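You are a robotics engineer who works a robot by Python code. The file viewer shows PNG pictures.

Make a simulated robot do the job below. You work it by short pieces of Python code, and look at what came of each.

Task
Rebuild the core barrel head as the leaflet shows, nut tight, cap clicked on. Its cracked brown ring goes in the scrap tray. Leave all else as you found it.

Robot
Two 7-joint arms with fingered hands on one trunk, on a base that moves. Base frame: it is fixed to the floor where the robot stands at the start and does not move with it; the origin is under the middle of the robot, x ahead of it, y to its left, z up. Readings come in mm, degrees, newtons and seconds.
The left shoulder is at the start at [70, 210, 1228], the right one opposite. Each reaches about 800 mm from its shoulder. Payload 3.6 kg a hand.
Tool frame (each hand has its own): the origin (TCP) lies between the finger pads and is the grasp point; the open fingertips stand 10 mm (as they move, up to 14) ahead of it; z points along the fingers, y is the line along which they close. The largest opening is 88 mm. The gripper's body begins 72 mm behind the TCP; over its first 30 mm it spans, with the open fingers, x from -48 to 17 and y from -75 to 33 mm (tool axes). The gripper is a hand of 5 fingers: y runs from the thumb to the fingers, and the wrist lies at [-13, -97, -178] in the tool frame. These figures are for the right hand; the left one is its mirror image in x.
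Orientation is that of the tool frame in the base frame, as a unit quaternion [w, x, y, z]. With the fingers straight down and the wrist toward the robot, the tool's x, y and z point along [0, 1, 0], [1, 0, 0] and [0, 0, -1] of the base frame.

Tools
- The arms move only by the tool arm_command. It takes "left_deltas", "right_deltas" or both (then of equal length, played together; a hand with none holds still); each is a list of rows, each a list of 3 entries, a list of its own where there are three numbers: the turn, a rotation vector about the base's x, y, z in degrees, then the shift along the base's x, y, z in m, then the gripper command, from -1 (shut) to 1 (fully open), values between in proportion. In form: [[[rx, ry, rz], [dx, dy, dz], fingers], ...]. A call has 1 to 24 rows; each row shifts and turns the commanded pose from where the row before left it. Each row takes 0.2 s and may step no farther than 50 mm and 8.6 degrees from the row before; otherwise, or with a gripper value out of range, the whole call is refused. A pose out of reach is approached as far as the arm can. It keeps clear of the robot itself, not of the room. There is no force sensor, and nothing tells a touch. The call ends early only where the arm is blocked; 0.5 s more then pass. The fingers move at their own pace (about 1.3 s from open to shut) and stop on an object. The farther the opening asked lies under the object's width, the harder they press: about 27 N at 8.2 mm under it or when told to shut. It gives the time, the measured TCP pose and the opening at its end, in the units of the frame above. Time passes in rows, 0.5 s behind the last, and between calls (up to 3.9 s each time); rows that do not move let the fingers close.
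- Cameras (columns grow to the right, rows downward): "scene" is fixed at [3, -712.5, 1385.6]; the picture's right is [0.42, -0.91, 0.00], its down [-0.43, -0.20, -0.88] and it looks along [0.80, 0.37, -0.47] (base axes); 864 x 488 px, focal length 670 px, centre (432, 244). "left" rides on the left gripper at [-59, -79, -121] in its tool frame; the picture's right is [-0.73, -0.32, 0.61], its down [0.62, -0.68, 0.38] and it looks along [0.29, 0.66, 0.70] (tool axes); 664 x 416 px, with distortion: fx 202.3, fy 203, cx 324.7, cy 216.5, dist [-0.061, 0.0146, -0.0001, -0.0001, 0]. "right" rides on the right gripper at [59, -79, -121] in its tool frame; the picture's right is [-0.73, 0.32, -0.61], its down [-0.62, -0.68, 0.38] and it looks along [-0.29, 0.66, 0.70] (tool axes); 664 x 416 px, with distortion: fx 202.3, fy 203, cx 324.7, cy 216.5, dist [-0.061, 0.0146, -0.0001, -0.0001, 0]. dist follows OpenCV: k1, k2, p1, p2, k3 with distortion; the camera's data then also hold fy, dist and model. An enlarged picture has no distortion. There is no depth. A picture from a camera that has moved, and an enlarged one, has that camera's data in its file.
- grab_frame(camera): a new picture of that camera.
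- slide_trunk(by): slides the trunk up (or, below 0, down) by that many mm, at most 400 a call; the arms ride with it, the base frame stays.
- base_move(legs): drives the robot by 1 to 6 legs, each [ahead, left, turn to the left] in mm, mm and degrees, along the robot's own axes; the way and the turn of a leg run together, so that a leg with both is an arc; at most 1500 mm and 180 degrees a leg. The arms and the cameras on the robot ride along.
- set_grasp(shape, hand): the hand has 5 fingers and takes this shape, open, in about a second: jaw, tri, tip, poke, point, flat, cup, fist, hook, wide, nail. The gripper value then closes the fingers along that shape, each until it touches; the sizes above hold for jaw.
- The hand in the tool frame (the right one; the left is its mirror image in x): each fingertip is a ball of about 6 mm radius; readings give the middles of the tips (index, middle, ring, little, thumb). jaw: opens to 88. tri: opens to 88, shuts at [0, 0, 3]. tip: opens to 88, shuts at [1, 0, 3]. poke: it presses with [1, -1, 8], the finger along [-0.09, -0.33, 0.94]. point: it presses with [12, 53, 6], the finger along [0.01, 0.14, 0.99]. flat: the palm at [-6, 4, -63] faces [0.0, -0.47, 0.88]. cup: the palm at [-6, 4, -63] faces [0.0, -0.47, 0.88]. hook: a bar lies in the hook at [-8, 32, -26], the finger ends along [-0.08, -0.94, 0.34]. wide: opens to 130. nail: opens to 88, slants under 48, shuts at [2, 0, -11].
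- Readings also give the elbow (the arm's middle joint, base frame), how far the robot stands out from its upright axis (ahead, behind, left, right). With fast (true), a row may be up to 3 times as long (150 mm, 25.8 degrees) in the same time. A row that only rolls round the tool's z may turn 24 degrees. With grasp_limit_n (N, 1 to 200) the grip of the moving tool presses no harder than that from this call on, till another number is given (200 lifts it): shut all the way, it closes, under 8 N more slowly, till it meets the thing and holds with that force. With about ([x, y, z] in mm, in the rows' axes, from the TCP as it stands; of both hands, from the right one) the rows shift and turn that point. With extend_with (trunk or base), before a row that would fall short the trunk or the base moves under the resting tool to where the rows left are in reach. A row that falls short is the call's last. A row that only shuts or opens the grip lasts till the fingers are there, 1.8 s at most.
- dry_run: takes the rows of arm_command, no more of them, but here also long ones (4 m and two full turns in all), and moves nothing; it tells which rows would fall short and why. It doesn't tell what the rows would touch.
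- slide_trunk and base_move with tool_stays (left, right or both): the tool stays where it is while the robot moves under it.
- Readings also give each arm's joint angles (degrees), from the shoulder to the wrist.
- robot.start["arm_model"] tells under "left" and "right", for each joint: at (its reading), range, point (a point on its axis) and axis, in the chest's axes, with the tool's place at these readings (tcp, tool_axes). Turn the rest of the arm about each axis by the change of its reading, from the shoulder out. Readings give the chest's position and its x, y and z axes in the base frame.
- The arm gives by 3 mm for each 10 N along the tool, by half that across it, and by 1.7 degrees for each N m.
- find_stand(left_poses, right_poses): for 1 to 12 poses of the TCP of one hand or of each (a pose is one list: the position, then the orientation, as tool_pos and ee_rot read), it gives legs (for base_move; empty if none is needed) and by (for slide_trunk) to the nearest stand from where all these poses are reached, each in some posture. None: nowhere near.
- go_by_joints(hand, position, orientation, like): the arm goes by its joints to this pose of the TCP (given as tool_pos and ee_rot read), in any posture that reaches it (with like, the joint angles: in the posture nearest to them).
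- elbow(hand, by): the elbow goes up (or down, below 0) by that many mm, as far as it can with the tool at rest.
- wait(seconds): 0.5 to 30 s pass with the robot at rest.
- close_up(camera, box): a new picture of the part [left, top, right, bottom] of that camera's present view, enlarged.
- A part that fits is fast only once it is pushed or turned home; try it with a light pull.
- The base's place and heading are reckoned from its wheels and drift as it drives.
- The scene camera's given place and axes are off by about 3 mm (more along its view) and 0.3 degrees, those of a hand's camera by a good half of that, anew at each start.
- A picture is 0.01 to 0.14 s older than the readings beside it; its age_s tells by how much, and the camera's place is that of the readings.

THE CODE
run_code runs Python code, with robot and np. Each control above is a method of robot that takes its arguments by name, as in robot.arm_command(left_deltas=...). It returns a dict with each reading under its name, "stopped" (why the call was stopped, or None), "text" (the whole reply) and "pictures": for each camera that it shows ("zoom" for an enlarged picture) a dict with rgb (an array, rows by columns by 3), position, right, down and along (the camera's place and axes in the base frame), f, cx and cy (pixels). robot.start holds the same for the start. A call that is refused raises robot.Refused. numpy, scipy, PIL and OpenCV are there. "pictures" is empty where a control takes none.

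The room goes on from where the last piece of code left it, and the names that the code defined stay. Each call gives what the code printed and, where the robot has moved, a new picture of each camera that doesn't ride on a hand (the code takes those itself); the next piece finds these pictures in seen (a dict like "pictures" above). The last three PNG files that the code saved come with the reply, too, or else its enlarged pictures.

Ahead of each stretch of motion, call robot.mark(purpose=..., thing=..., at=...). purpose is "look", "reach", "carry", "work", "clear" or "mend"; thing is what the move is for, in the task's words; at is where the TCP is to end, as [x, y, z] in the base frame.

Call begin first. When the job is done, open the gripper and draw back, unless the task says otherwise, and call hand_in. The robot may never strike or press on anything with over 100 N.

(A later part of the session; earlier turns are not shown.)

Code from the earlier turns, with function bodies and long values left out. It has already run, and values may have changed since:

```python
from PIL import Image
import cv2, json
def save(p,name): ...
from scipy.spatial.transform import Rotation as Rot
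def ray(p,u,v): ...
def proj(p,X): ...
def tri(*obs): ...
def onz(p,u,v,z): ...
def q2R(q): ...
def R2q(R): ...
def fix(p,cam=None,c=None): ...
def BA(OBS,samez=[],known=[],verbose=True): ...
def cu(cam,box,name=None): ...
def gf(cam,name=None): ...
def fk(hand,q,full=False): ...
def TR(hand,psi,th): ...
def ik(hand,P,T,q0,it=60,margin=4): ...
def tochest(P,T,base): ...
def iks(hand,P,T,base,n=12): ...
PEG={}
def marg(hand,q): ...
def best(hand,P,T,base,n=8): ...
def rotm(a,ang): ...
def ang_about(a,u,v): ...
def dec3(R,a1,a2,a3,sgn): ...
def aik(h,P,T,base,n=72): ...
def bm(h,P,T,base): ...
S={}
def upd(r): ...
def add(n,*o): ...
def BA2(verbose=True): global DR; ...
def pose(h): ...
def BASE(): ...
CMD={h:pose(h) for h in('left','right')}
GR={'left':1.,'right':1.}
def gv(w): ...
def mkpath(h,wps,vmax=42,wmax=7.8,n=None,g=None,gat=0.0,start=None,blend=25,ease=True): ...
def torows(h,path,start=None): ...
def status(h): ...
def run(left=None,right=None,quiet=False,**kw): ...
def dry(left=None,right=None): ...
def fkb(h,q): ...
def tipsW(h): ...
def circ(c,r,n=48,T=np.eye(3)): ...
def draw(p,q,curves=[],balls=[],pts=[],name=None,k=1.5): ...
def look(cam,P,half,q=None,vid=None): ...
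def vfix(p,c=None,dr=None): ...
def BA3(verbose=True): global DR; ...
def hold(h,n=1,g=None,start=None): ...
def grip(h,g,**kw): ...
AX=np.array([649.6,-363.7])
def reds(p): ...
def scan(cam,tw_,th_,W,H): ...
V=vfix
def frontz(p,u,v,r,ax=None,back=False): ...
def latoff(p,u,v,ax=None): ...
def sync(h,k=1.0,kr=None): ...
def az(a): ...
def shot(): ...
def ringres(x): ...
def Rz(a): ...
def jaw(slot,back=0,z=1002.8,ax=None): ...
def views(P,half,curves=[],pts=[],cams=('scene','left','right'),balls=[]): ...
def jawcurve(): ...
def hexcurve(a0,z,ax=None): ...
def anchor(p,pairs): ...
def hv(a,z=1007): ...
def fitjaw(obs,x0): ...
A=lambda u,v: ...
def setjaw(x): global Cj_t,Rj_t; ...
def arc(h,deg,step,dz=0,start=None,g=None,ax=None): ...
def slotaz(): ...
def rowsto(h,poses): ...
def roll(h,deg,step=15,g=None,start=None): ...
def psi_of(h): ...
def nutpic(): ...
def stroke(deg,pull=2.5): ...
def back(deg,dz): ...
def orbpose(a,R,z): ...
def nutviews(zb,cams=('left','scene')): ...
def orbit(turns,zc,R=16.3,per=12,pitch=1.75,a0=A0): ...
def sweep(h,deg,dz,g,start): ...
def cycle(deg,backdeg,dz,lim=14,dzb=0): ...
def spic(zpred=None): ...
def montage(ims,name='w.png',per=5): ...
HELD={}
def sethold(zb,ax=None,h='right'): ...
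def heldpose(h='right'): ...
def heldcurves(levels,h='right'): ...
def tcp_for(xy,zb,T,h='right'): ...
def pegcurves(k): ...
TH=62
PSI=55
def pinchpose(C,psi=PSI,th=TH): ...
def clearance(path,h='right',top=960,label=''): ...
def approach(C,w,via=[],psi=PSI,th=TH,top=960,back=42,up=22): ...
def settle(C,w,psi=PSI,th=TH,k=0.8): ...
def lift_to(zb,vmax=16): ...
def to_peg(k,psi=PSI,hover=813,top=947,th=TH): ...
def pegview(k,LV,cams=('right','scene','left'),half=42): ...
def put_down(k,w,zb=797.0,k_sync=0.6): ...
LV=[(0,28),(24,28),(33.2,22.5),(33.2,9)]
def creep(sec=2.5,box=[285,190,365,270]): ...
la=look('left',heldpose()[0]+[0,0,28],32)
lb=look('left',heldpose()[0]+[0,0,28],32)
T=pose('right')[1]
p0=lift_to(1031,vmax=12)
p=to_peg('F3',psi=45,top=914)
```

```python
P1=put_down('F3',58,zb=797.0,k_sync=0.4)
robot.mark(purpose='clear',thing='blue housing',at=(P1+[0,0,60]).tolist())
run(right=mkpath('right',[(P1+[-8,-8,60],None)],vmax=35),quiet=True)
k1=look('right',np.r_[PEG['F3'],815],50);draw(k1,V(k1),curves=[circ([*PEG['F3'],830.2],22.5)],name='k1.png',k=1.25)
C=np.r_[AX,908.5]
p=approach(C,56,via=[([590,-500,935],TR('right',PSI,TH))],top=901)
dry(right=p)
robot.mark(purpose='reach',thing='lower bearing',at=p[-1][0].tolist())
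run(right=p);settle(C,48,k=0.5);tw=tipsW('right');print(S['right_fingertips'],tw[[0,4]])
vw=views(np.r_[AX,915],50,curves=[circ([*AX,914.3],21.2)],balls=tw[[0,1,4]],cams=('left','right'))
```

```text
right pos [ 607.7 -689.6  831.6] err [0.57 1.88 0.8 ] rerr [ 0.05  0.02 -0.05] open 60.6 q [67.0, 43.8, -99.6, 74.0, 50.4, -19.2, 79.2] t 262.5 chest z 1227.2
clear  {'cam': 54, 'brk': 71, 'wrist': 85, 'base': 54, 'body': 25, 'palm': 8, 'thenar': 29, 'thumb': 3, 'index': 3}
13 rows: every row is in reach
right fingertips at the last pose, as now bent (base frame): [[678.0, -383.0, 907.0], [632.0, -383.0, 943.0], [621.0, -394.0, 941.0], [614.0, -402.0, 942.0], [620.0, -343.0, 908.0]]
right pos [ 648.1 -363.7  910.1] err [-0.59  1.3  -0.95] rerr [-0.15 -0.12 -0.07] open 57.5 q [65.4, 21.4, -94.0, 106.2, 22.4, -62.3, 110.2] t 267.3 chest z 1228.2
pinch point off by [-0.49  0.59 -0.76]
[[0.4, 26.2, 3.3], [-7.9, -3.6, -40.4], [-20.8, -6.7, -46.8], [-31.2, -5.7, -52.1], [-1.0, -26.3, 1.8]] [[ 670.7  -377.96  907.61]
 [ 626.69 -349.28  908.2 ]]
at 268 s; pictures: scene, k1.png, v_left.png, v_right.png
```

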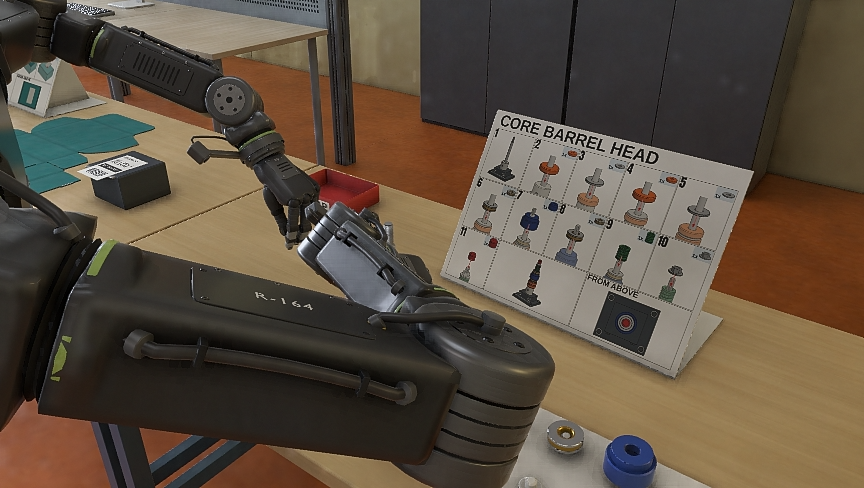

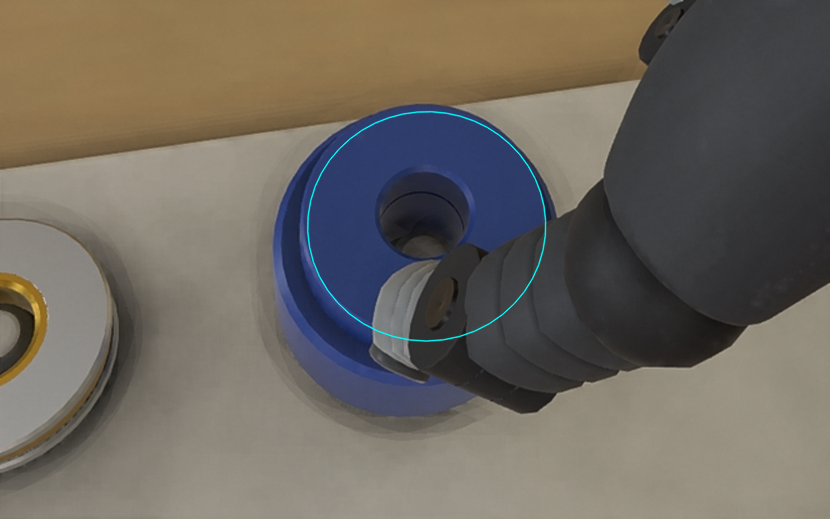

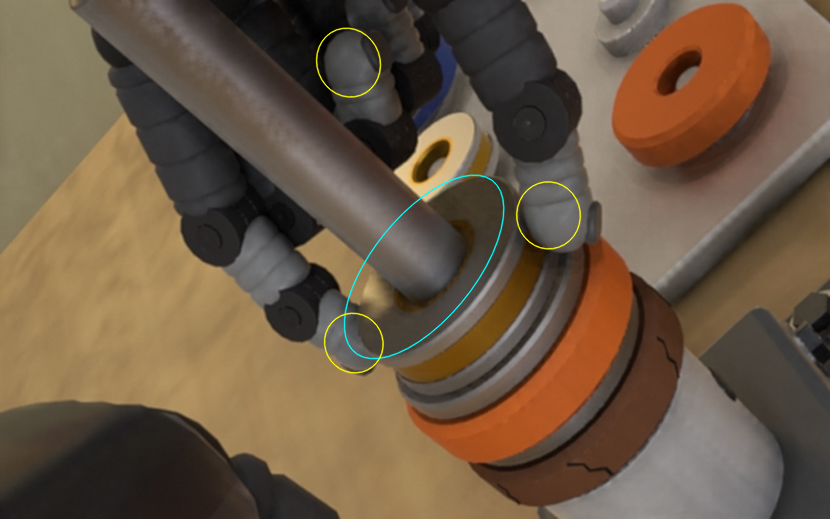

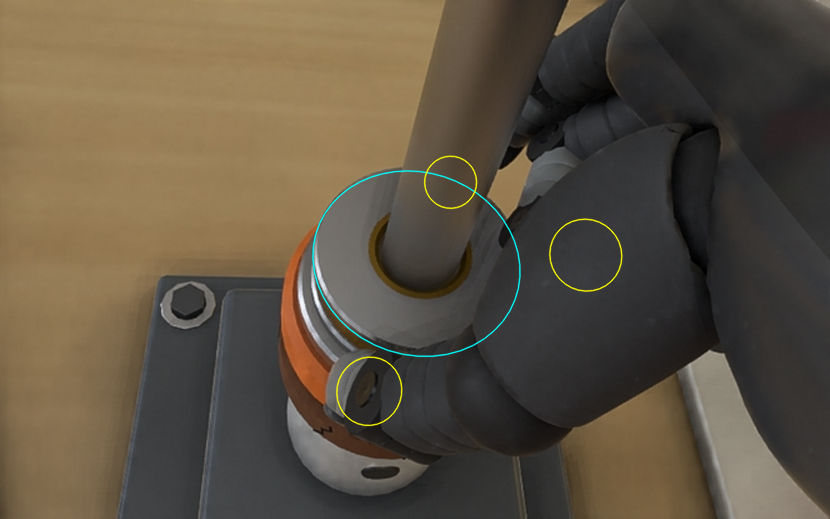

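```python
grip('right',-1,grasp_limit_n=9);sethold(901.3)
LV=[(0,21.2),(13,21.2),(13,8.3)]
robot.mark(purpose='carry',thing='lower bearing',at=[*PEG['N3'],806])
run(right=lift_to(1031,vmax=15));print(S['right_fingertips'])
if S['right_opening']>30:
    k1=look('left',heldpose()[0],40);draw(k1,V(k1),curves=heldcurves(LV)+[circ([*AX,1021.7],5)],name='k1.png',k=1.25)
    sync('right',0.4,0.5)
    p=to_peg('N3',psi=50,top=901);dry(right=p);run(right=p);print(S['right_fingertips'])
    vw=pegview('N3',LV,cams=('right','left'))
```

```text
right pos [ 648.5 -364.2  910.2] err [-0.19  0.8  -0.85] rerr [-0.19  0.02 -0.2 ] open 34.8 q [65.4, 21.5, -94.0, 106.1, 22.5, -62.2, 110.1] t 269.4 chest z 1228.2
[[0.2, 22.7, 3.0], [-6.6, -3.3, -46.1], [-19.8, -6.4, -51.3], [-29.5, -5.6, -55.8], [-0.5, -24.4, 1.7]]
bottom centre in tool [-3.23  0.6   8.36]
right pos [ 649.6 -367.8 1040.4] err [ 0.91 -2.8  -0.35] rerr [-0.03 -0.06 -0.14] open 34.4 q [81.1, 22.8, -87.8, 114.7, 41.0, -71.5, 108.3] t 272.0 chest z 1229.5
[[0.2, 22.7, 3.0], [-6.3, -2.5, -49.7], [-20.6, -4.6, -54.9], [-31.5, -5.3, -59.7], [-0.2, -24.6, 3.2]]
clear  {'cam': 147, 'brk': 160, 'wrist': 171, 'base': 130, 'body': 89, 'palm': 63, 'thenar': 85, 'thumb': 15, 'index': 17}
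12 rows: every row is in reach
right fingertips at the last pose, as now bent (base frame): [[543.0, -689.0, 819.0], [504.0, -696.0, 862.0], [492.0, -706.0, 861.0], [485.0, -714.0, 860.0], [507.0, -659.0, 819.0]]
right pos [ 524.6 -676.1  821.3] err [ 0.39  0.02 -0.6 ] rerr [ 0.03  0.2  -0.07] open 34.4 q [59.2, 57.4, -94.8, 89.1, 43.4, -17.1, 77.0] t 275.5 chest z 1230.0
[[0.2, 22.7, 3.0], [-6.3, -2.5, -49.7], [-20.6, -4.6, -54.9], [-31.5, -5.3, -59.7], [-0.2, -24.6, 3.2]]
at 275 s; pictures: scene, k1.png, v_right.png, v_left.png
```

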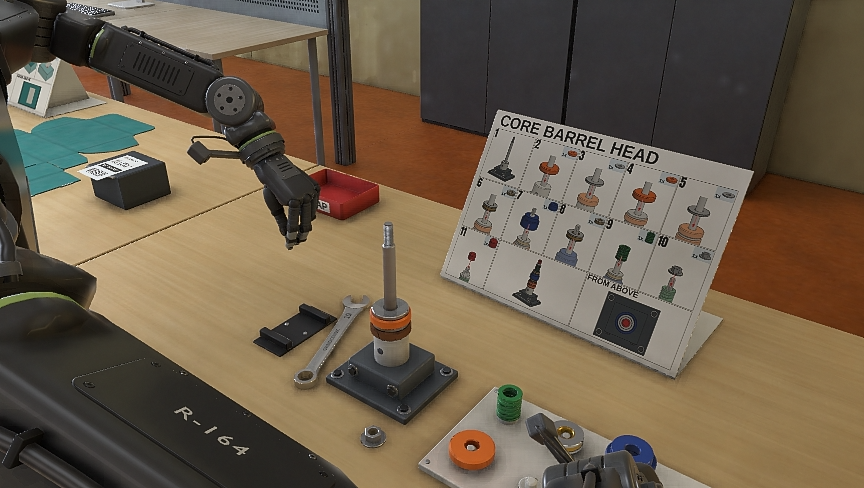

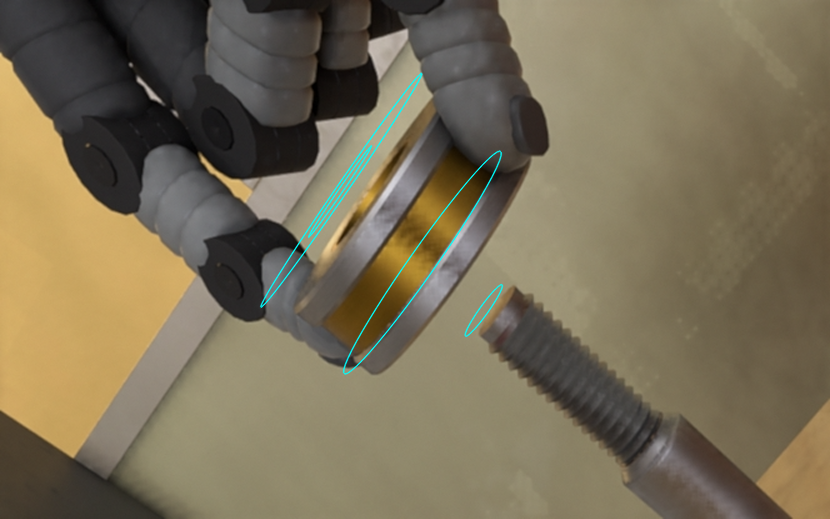

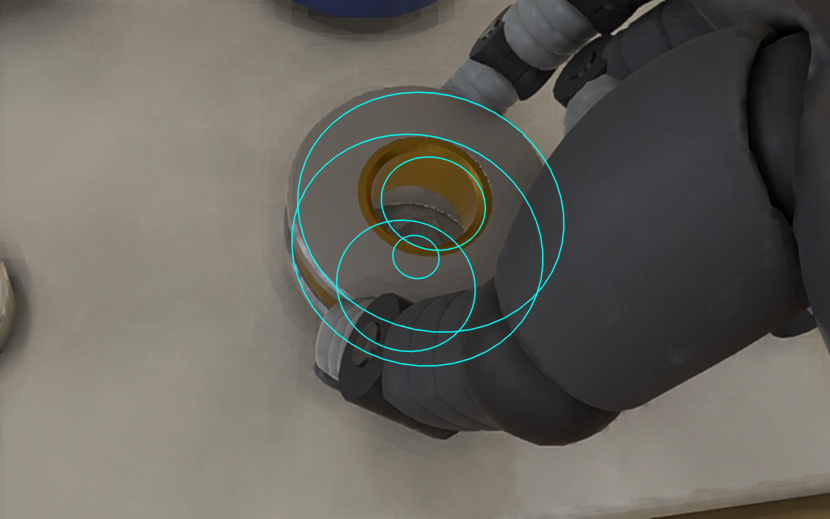

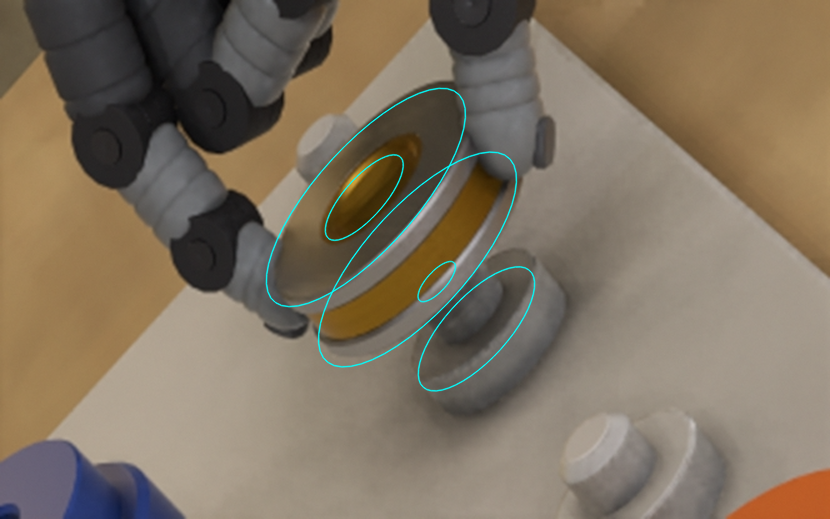

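```python
from scipy.ndimage import map_coordinates
from scipy.optimize import minimize
def grads(p,sig=1.3):
    a=cv2.GaussianBlur(np.ascontiguousarray(p['rgb']).astype(np.float32),(0,0),sig);a=np.log(a+12)
    return cv2.Sobel(a,cv2.CV_32F,1,0,ksize=3)/8,cv2.Sobel(a,cv2.CV_32F,0,1,ksize=3)/8
def escore(G,q,curves,sat=0.03):
    tot=0;n=0;H,W=G[0].shape[:2]
    for c in curves:
        uv=proj(q,c);t=np.gradient(uv,axis=0);t/=np.linalg.norm(t,axis=1)[:,None]+1e-9
        x=uv[:,0].astype(np.float32)[None];y=uv[:,1].astype(np.float32)[None]
        gx=cv2.remap(G[0],x,y,cv2.INTER_LINEAR)[0];gy=cv2.remap(G[1],x,y,cv2.INTER_LINEAR)[0]
        gn=np.linalg.norm(gx*t[:,1:2]-gy*t[:,0:1],axis=1);gt=np.linalg.norm(gx*t[:,0:1]+gy*t[:,1:2],axis=1)
        s=np.maximum(gn-gt,0);tot+=(s/(s+sat)).sum();n+=len(s)
    return tot/n
def shiftfit(p,q,curves,rng_mm=4.0,X=None):
    """image shift (px) that lays the curves on edges"""
    G=grads(p);X=curves[0].mean(0) if X is None else X;ppm=q['f']/((X-q['position'])@q['along'])
    def sc(d):
        r=dict(q);r['cx']=q['cx']+d[0];r['cy']=q['cy']+d[1];return escore(G,r,curves)
    g=np.arange(-rng_mm*ppm,rng_mm*ppm+1,1.5);M=np.array([[sc((a,b)) for a in g] for b in g]);i,j=np.unravel_index(M.argmax(),M.shape)
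    s=minimize(lambda d:-sc(d),[g[j],g[i]],method='Nelder-Mead',options=dict(xatol=.05,fatol=1e-5,initial_simplex=np.array([g[j],g[i]])+np.array([[0,0],[1,0],[0,1]])))
    r=dict(q);r['cx']=q['cx']+s.x[0];r['cy']=q['cy']+s.x[1];return r,s.x/ppm,-s.fun
def landmark(cam,X,curves,half,rng_mm=4.0):
    p=look(cam,X,half);q=V(p);r,d,sc=shiftfit(p,q,curves,rng_mm,X)
    uv=proj(r,X)[0];return p,r,uv,d,sc
ims=[];LM=[]
for k in ['N2','N4','F4','N1','F2']:
    try:
        X=np.r_[PEG[k],807.3];cs=[circ(X,4.3),circ(np.r_[PEG[k],797],12.8)] if k in('N2','N4','F4') else [circ(X,4.3),circ(X+[0,0,3],9 if k=='N1' else 10.3)]
        p,r,uv,d,sc=landmark('right',X,cs,20);print(k,d,round(sc,2),onz(V(p),*uv,807.3)-X)
        ims.append(draw(p,r,curves=cs,k=0.6)[:,80:320])
    except Exception as e: print(k,e)
montage(ims)
```

```text
N2 [ 1.12 -2.02] 0.4 [ 1.95 -1.06  0.  ]
N4 [-2.48  3.45] 0.16 [-2.59  4.92  0.  ]
F4 [-2.92  3.04] 0.13 [-3.4   5.38  0.  ]
N1 [ 2.12 -2.09] 0.53 [ 1.96 -1.07  0.  ]
F2 [ 1.13 -2.22] 0.66 [ 3.05 -1.26  0.  ]
at 275 s; pictures: w.png
```

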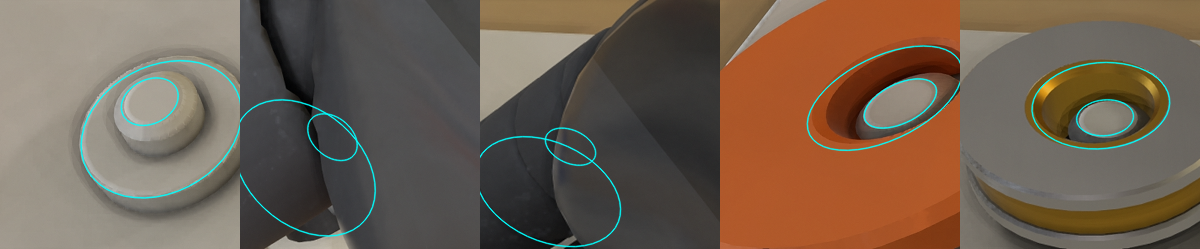

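```python
def fitheld(LVfit,half=36,tilt=True,cams=('right',),anch={}):
    c0,R0=heldpose();data=[]
    for cam in cams:
        p=look(cam,c0+[0,0,LVfit[0][0]],half);q=V(p)
        if cam in anch: q=dict(q);q['position']=q['position']-anch[cam]
        data.append((p,q,grads(p)))
    def model(x):
        R=Rot.from_rotvec(np.radians([x[3],x[4],0])).as_matrix()@R0;top=c0+R0@[0,0,LVfit[0][0]]+x[:3];return top-R@[0,0,LVfit[0][0]],R
    def curves(x):
        c,R=model(x);return [circ(c+R@[0,0,z],r,72,R) for z,r in LVfit]
    def cost(x): return -sum(escore(G,q,curves(x)) for p,q,G in data)+0.004*(x[2]/1.5)**2+0.002*((x[3]/5)**2+(x[4]/5)**2)
    g=np.arange(-4,4.1,0.4);cand=sorted([(cost([a,b,0,0,0]),a,b) for a in g for b in g])[:4]
    best=min([minimize(cost,[a,b,0,0,0],method='Nelder-Mead',options=dict(xatol=.02,fatol=1e-5,maxfev=600,initial_simplex=np.array([a,b,0,0,0])+np.r_[np.zeros((1,5)),np.diag([.3,.3,.6,2,2])])) for _,a,b in cand],key=lambda s:s.fun)
    x=best.x;print('held fit: shift',x[:3],'tilt',x[3:],'score',round(-best.fun,2))
    for p,q,G in data: draw(p,q,curves=curves(x),name='h_'+p['cam']+'.png',k=1.25)
    return model(x)
BF=[(13,10.3),(13,20.8),(13,9.5)]
c,R=fitheld(BF);print(c,PEG['N3']+[2.1,-1.1])
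```

```text
held fit: shift [1.21 1.14 1.15] tilt [ 0.98 -1.18] score 0.68
[ 527.2  -674.3   813.55] [ 527.45 -676.79]
at 275 s; pictures: h_right.png
```

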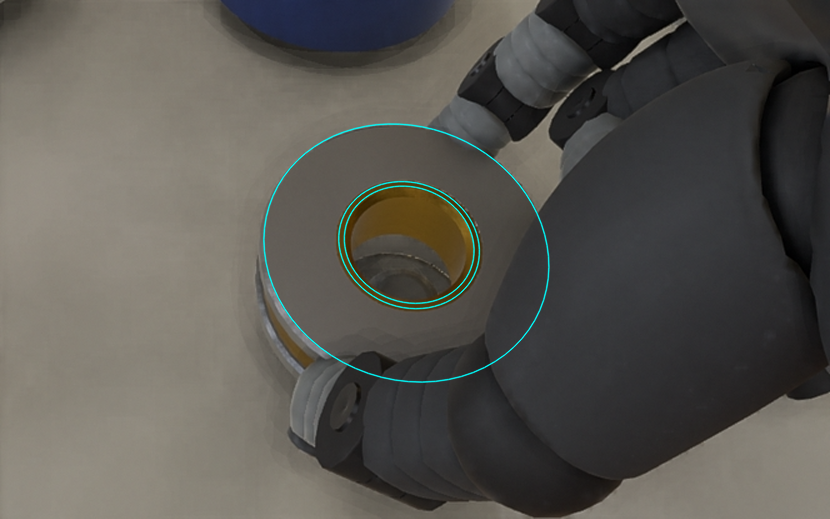

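```python
def lower_by(dxy,dz,w,n=3):
    P,T=CMD['right'];p=[]
    if np.hypot(*dxy)>0.8: p=[(P+[dxy[0],dxy[1],-1.5],T,GR['right'])]
    P1=P+[dxy[0],dxy[1],dz];p+=mkpath('right',[(P1,T)],n=n,start=p[-1][:2] if p else None);e=p[-1];p+=[e,(e[0],e[1],gv(w))]
    run(right=p);return P1
P1=lower_by([0.25,-2.5],797.0-812.6,54)
robot.mark(purpose='clear',thing='lower bearing',at=(P1+[0,0,60]).tolist())
run(right=mkpath('right',[(P1+[-8,-8,70],None)],vmax=35),quiet=True)
k1=look('right',np.r_[PEG['N3'],805],45);draw(k1,V(k1),curves=[circ([*PEG['N3'],810],21.2)]+pegcurves('N3')[:1],name='k1.png',k=1.25)
k2=look('scene',np.r_[AX,885],45);save(k2,'k2.png')
k3=look('left',np.r_[AX,885],40);save(k3,'k3.png')
```

```text
right pos [ 524.9 -677.2  806.5] err [0.44 1.42 0.2 ] rerr [ 0.03  0.2  -0.07] open 55.2 q [57.5, 55.8, -94.6, 85.9, 43.0, -15.1, 76.6] t 278.0 chest z 1230.0
at 279 s; pictures: scene, k1.png, k2.png, k3.png
```

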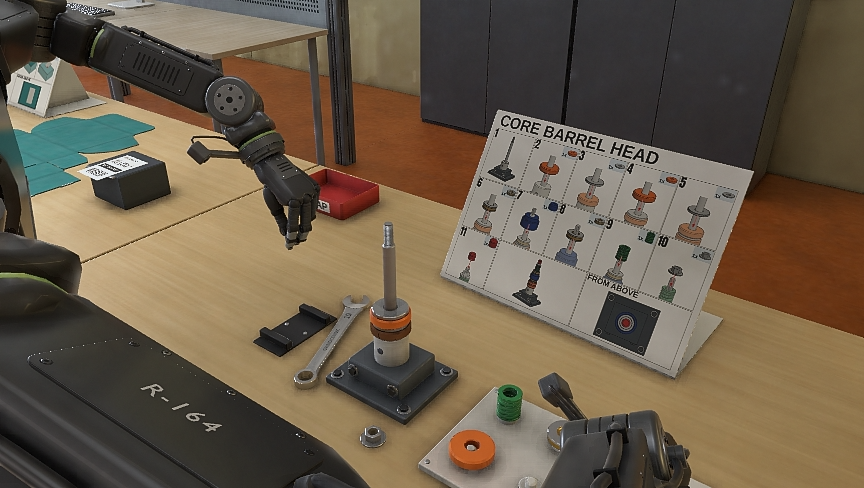

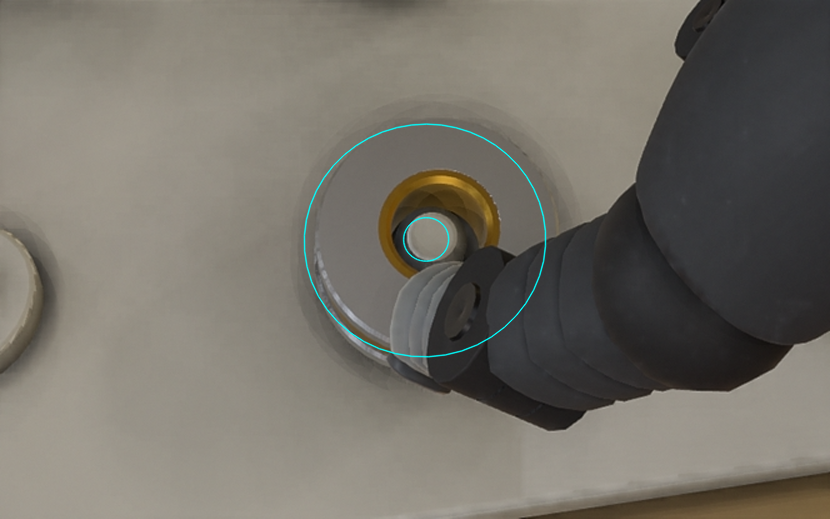

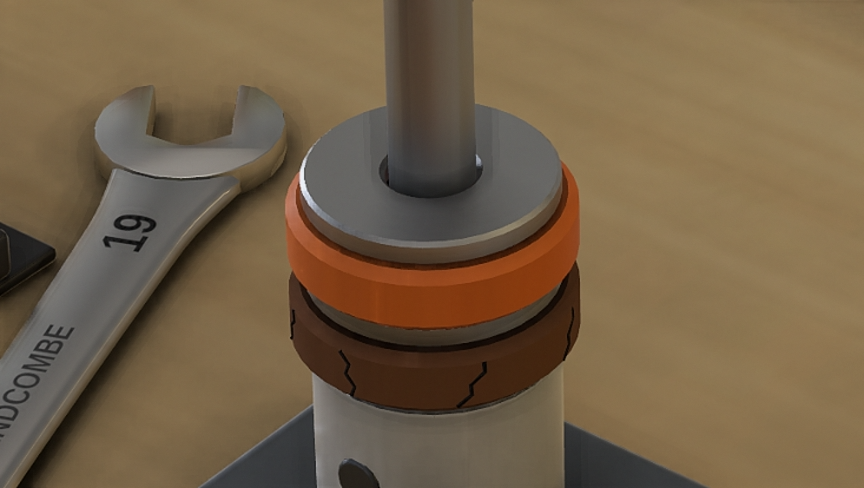

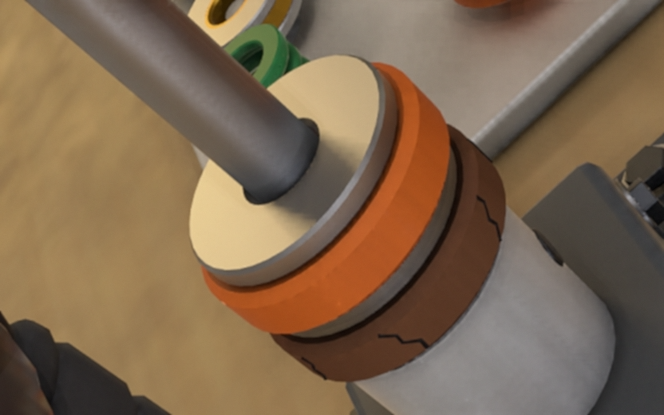

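```python
C=np.r_[AX,891.0]
sync('right',0.3,0.5)
p=approach(C,68,via=[([575,-490,920],TR('right',PSI,TH))],top=879)
dry(right=p)
robot.mark(purpose='reach',thing='orange ring with its washer',at=p[-1][0].tolist())
run(right=p);settle(C,60,k=0.5);tw=tipsW('right');print(S['right_fingertips'],tw[[0,4]])
vw=views(np.r_[AX,897],50,curves=[circ([*AX,901.3],23.6)],balls=tw[[0,1,4]],cams=('left','right'))
```

```text
clear  {'cam': 50, 'brk': 68, 'wrist': 81, 'base': 54, 'body': 25, 'palm': 8, 'thenar': 29, 'thumb': 11, 'index': 11}
13 rows: every row is in reach
right fingertips at the last pose, as now bent (base frame): [[677.0, -382.0, 891.0], [632.0, -384.0, 926.0], [621.0, -395.0, 925.0], [613.0, -403.0, 925.0], [622.0, -344.0, 891.0]]
right pos [ 649.6 -364.7  892.9] err [ 0.91  0.3  -0.65] rerr [ 0.11 -0.02  0.25] open 68.9 q [60.5, 21.6, -91.0, 104.3, 20.0, -61.2, 106.8] t 283.0 chest z 1228.4
pinch point off by [-0.2  -0.39  0.75]
[[0.5, 34.0, 2.4], [-7.8, -2.9, -39.3], [-21.4, -5.8, -47.2], [-31.2, -6.4, -52.1], [-0.4, -36.7, 2.2]] [[ 677.33 -383.49  892.39]
 [ 618.73 -343.92  892.2 ]]
at 284 s; pictures: scene, v_left.png, v_right.png
```

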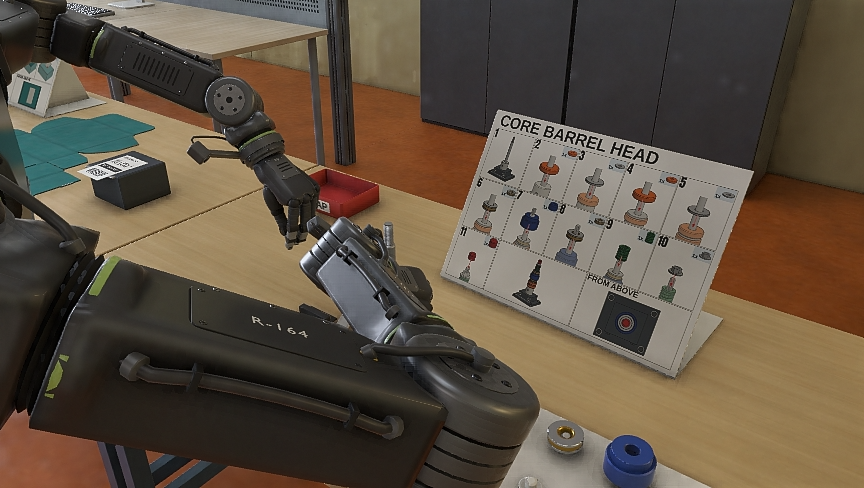

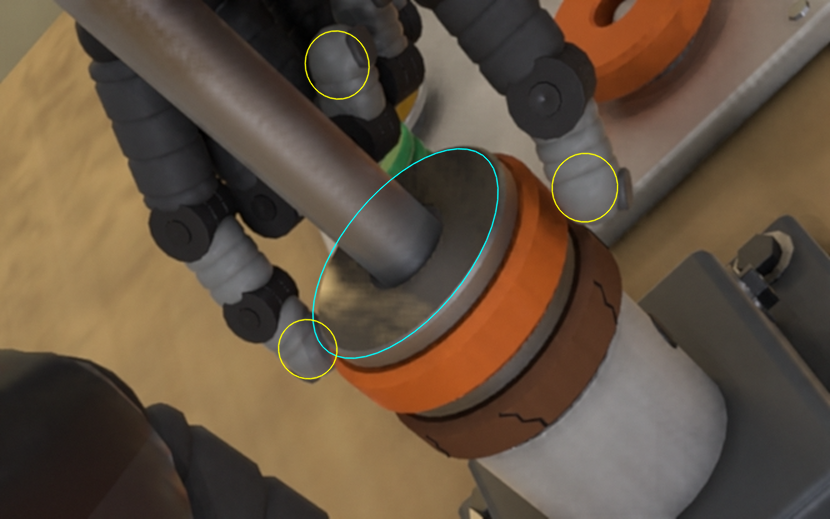

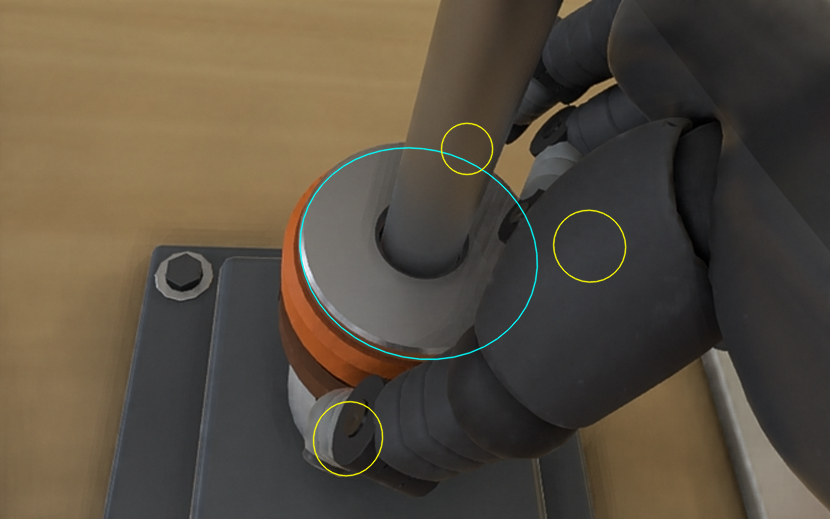

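```python
run(right=mkpath('right',[(CMD['right'][0]+[0,0,-1.3],None)],n=1),quiet=True)
grip('right',-1,grasp_limit_n=10);sethold(883.5)
robot.mark(purpose='carry',thing='orange ring with its washer',at=[*PEG['N4'],806])
run(right=lift_to(1004,vmax=13));print(S['right_fingertips'])
LV=[(2,27),(11.3,27),(17.8,23.6),(17.8,9.3)]
vw=views(heldpose()[0]+[0,0,8],44,curves=heldcurves(LV)+[circ([*AX,1021.7],5)],cams=('left','right'))
```

```text
right pos [ 650.  -364.5  893.9] err [1.31 0.5  1.65] rerr [ 0.11 -0.02  0.25] open 46.7 q [60.4, 21.6, -91.0, 104.4, 19.9, -61.4, 106.8] t 285.7 chest z 1228.4
[[0.2, 30.1, 2.7], [-6.6, -3.2, -44.2], [-20.8, -5.9, -50.0], [-30.7, -6.1, -55.0], [0.2, -30.9, 1.8]]
bottom centre in tool [-4.52 -0.78  9.38]
right pos [ 649.8 -365.4 1013.6] err [ 1.11 -0.4   0.85] rerr [ 0.11 -0.02  0.25] open 46.8 q [74.6, 22.4, -85.2, 113.8, 36.5, -72.1, 105.5] t 288.4 chest z 1224.9
[[0.2, 30.1, 2.7], [-7.2, -2.1, -49.0], [-20.7, -5.0, -55.4], [-30.9, -5.1, -59.8], [1.2, -31.2, 2.9]]
at 288 s; pictures: scene, v_left.png, v_right.png
```

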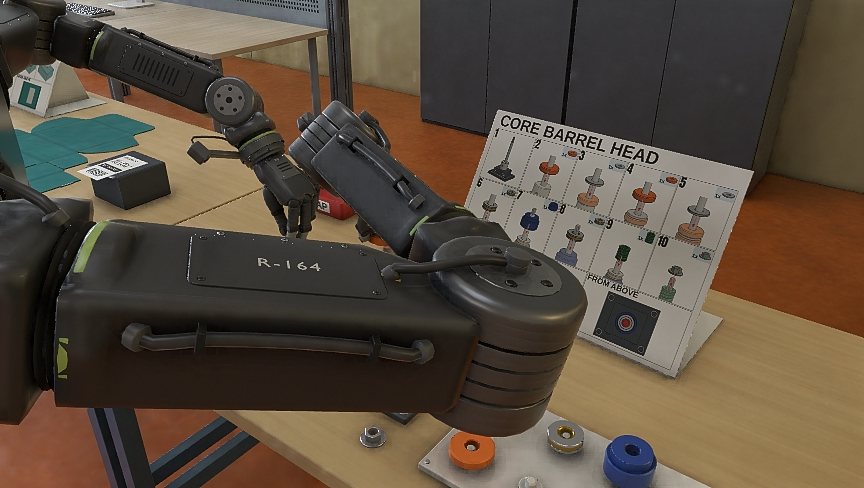

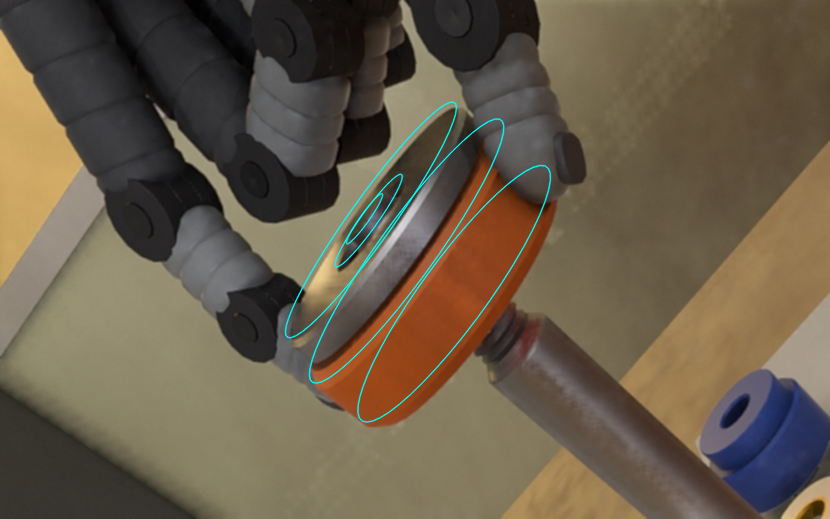

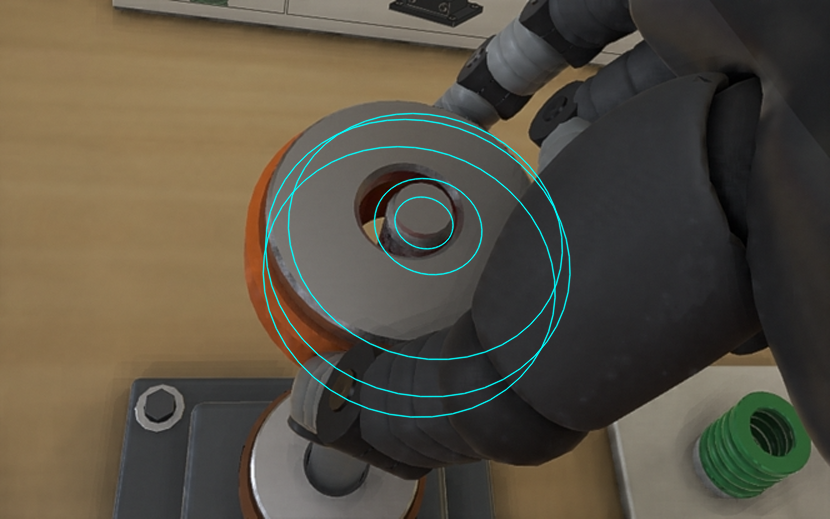

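```python
WF=[(17.8,9.3),(17.8,23.6)]
c,R=fitheld(WF,half=40)
creep(2.0,box=[280,200,360,280])
c2,R2=fitheld(WF,half=40)
```

```text
held fit: shift [3.5  3.16 0.07] tilt [-2.18  0.66] score 0.64
46.6 [[0.2, 30.1, 2.7], [-7.2, -2.1, -49.0], [-20.7, -5.0, -55.4], [-30.9, -5.1, -59.8], [0.4, -31.1, 2.5]]
held fit: shift [ 3.48  2.75 -0.4 ] tilt [-1.47 -0.22] score 0.66
at 290 s; pictures: scene, w.png, h_right.png
```

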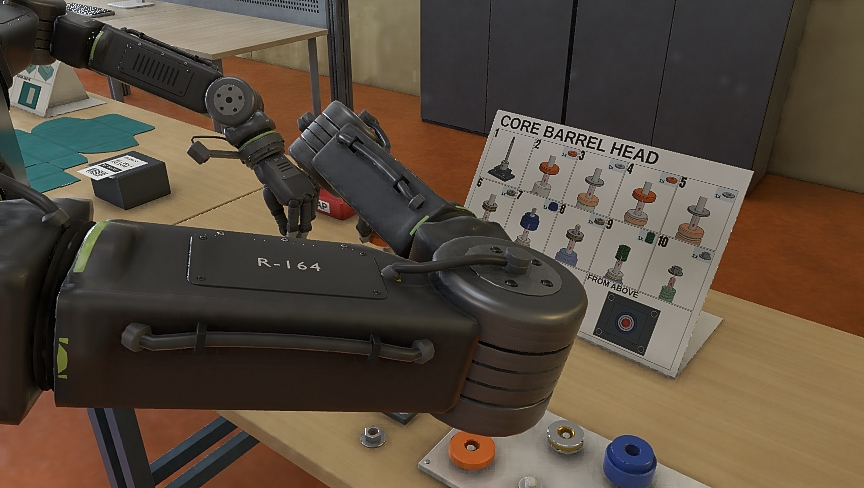

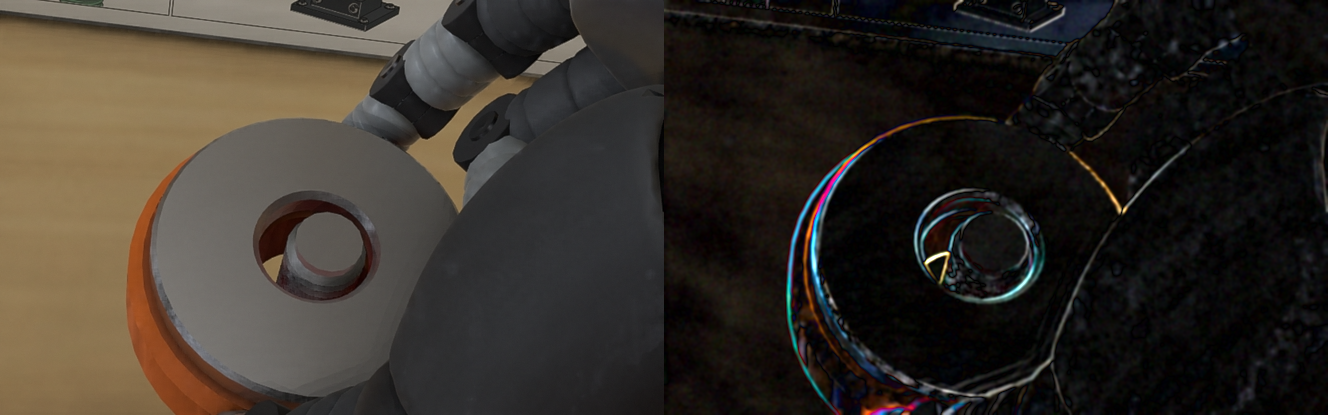

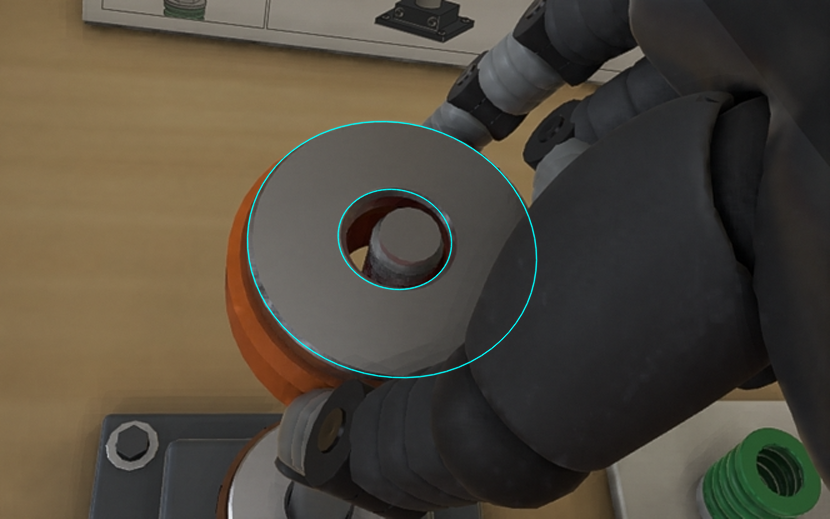

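```python
def usefit(c,R,kt=0.5):
    P,T=pose('right');c0,R0=heldpose();Rm=Rot.from_rotvec(kt*Rot.from_matrix(R@R0.T).as_rotvec()).as_matrix()@R0
    HELD['right']=(T.T@(c-P),T.T@Rm)
usefit(c2,R2)
BIAS=np.array([2.0,-1.1])
def to_xy(xy,psi=PSI,hover=813,top=947,vmax=36):
    T=Rz(psi-psi_of('right'))@CMD['right'][1]
    P1,_=tcp_for(xy,hover,T);P0=CMD['right'][0]
    d=P1-P0;d[2]=0;L=np.linalg.norm(d);d/=L
    p=mkpath('right',[(P0+d*70+[0,0,2],None),(P1-d*25+[0,0,95],T),(P1+[0,0,25],T),(P1,T)],vmax=vmax)
    clearance(p,top=top);return p
run(right=lift_to(1031,vmax=11),quiet=True);sync('right',0.4,0.5)
p=to_xy(PEG['N4']+BIAS,psi=50,top=884);dry(right=p);run(right=p);print(S['right_fingertips'])
def pegbias(keys):
    out=[]
    for k,kind in keys:
        X=np.r_[PEG[k],807.3];cs={'empty':[circ(X,4.3),circ(np.r_[PEG[k],797],12.8)],'pin':[circ(X,4.3),circ(X+[0,0,-1.7],6.1)]}[kind]
        p,r,uv,d,sc=landmark('right',X,cs,20);b=onz(V(p),*uv,807.3)-X;print(k,round(sc,2),b[:2]);out.append((sc,b[:2],draw(p,r,curves=cs,k=0.6)[:,80:320]))
    montage([o[2] for o in out]);return out
c,R=fitheld(WF,half=40);print(c[:2]-PEG['N4'],c[2])
o=pegbias([('N3','pin'),('N2','empty'),('F4','empty')])
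k1=look('left',np.r_[PEG['N4'],810],42);draw(k1,V(k1),curves=heldcurves(LV)+pegcurves('N4'),name='k1.png',k=1.25)
```

```text
clear  {'cam': 148, 'brk': 160, 'wrist': 170, 'base': 129, 'body': 88, 'palm': 61, 'thenar': 85, 'thumb': 13, 'index': 15}
16 rows: every row is in reach
right fingertips at the last pose, as now bent (base frame): [[532.0, -775.0, 820.0], [488.0, -779.0, 864.0], [477.0, -790.0, 862.0], [469.0, -797.0, 862.0], [486.0, -737.0, 821.0]]
right pos [ 509.4 -758.5  825.3] err [ 0.73 -0.51  1.5 ] rerr [ 0.03 -0.23 -0.42] open 46.0 q [61.9, 57.7, -95.1, 73.4, 104.1, -13.8, 16.0] t 296.3 chest z 1225.8
[[0.1, 29.6, 3.4], [-7.2, -2.1, -49.0], [-20.7, -5.0, -55.4], [-30.9, -5.1, -59.8], [-0.4, -29.5, 2.7]]
held fit: shift [-0.39 -2.13  0.19] tilt [1.42 1.16] score 0.63
[ 2.04 -3.32] 814.710214944662
N3 0.74 [ 1.65 -0.01]
N2 0.39 [1.6  0.37]
F4 0.39 [ 1.73 -0.39]
at 296 s; pictures: scene, h_right.png, w.png, k1.png
```

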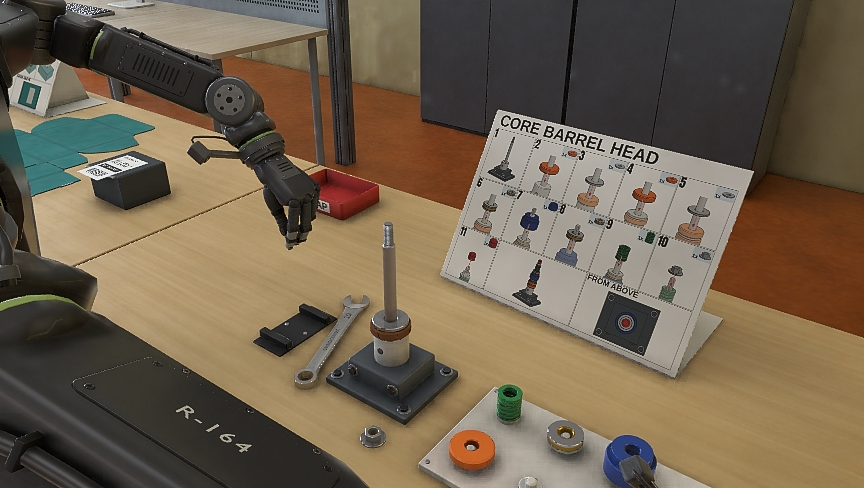

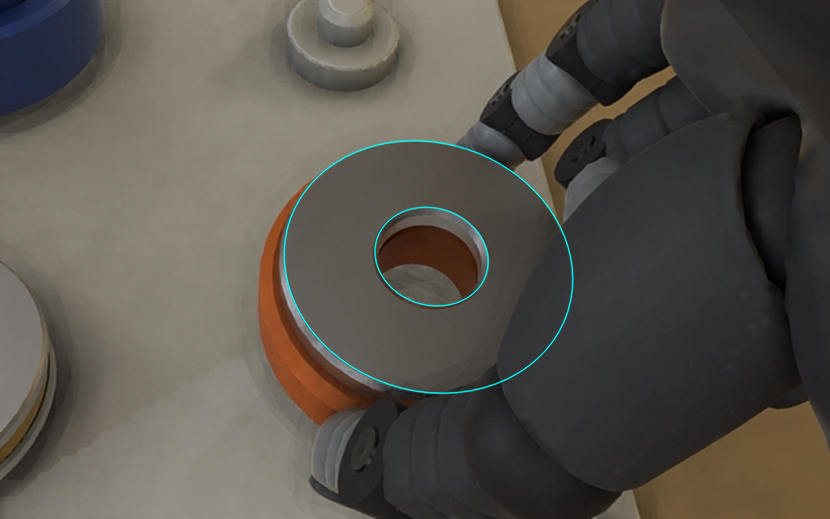

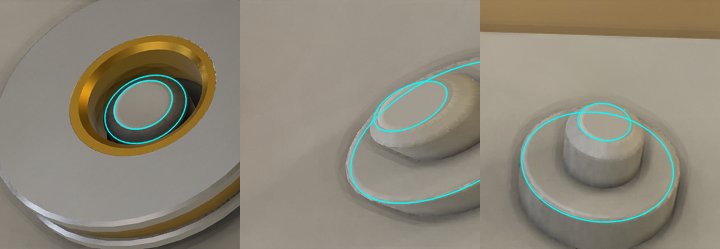

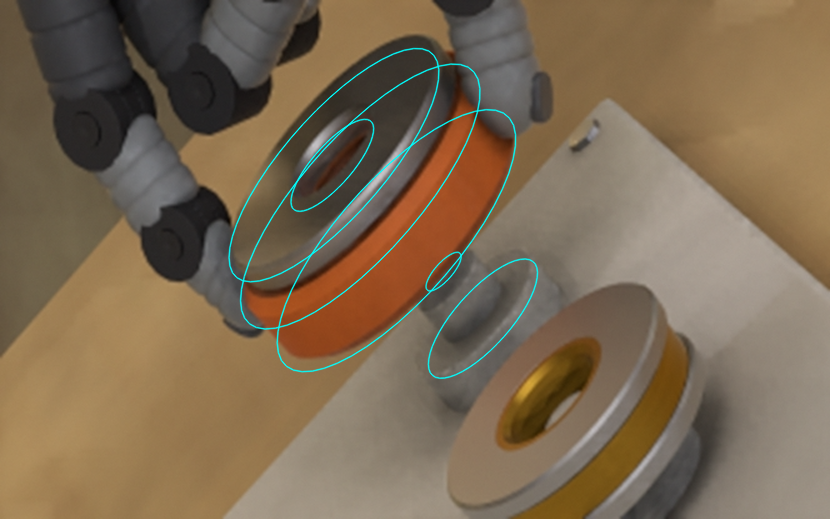

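```python
P1=lower_by([-0.4,3.1],797.0-814.5,66)
robot.mark(purpose='clear',thing='orange ring with its washer',at=(P1+[0,0,60]).tolist())
run(right=mkpath('right',[(P1+[-8,-8,70],None)],vmax=35),quiet=True)
k1=look('right',np.r_[PEG['N4'],808],45);draw(k1,V(k1),curves=[circ([*PEG['N4'],814.8],23.6)]+pegcurves('N4')[:1],name='k1.png',k=1.25)
k2=look('scene',np.r_[AX,878],40)
draw(k2,V(k2),curves=[circ([*AX,883.5],23.6),circ([*AX,879],24.3),circ([*AX,876.8],27),circ([*AX,867.5],27)],name='k2.png')
k3=look('left',np.r_[AX,878],36)
draw(k3,V(k3),curves=[circ([*AX,883.5],23.6),circ([*AX,879],24.3),circ([*AX,876.8],27),circ([*AX,867.5],27)],name='k3.png')
```

```text
right pos [ 509.3 -755.7  807.8] err [ 1.03 -0.81  1.5 ] rerr [ 0.03 -0.23 -0.42] open 68.3 q [58.2, 55.9, -92.5, 70.8, 106.4, -13.0, 11.9] t 298.8 chest z 1225.8
at 300 s; pictures: scene, k1.png, k2.png, k3.png
```

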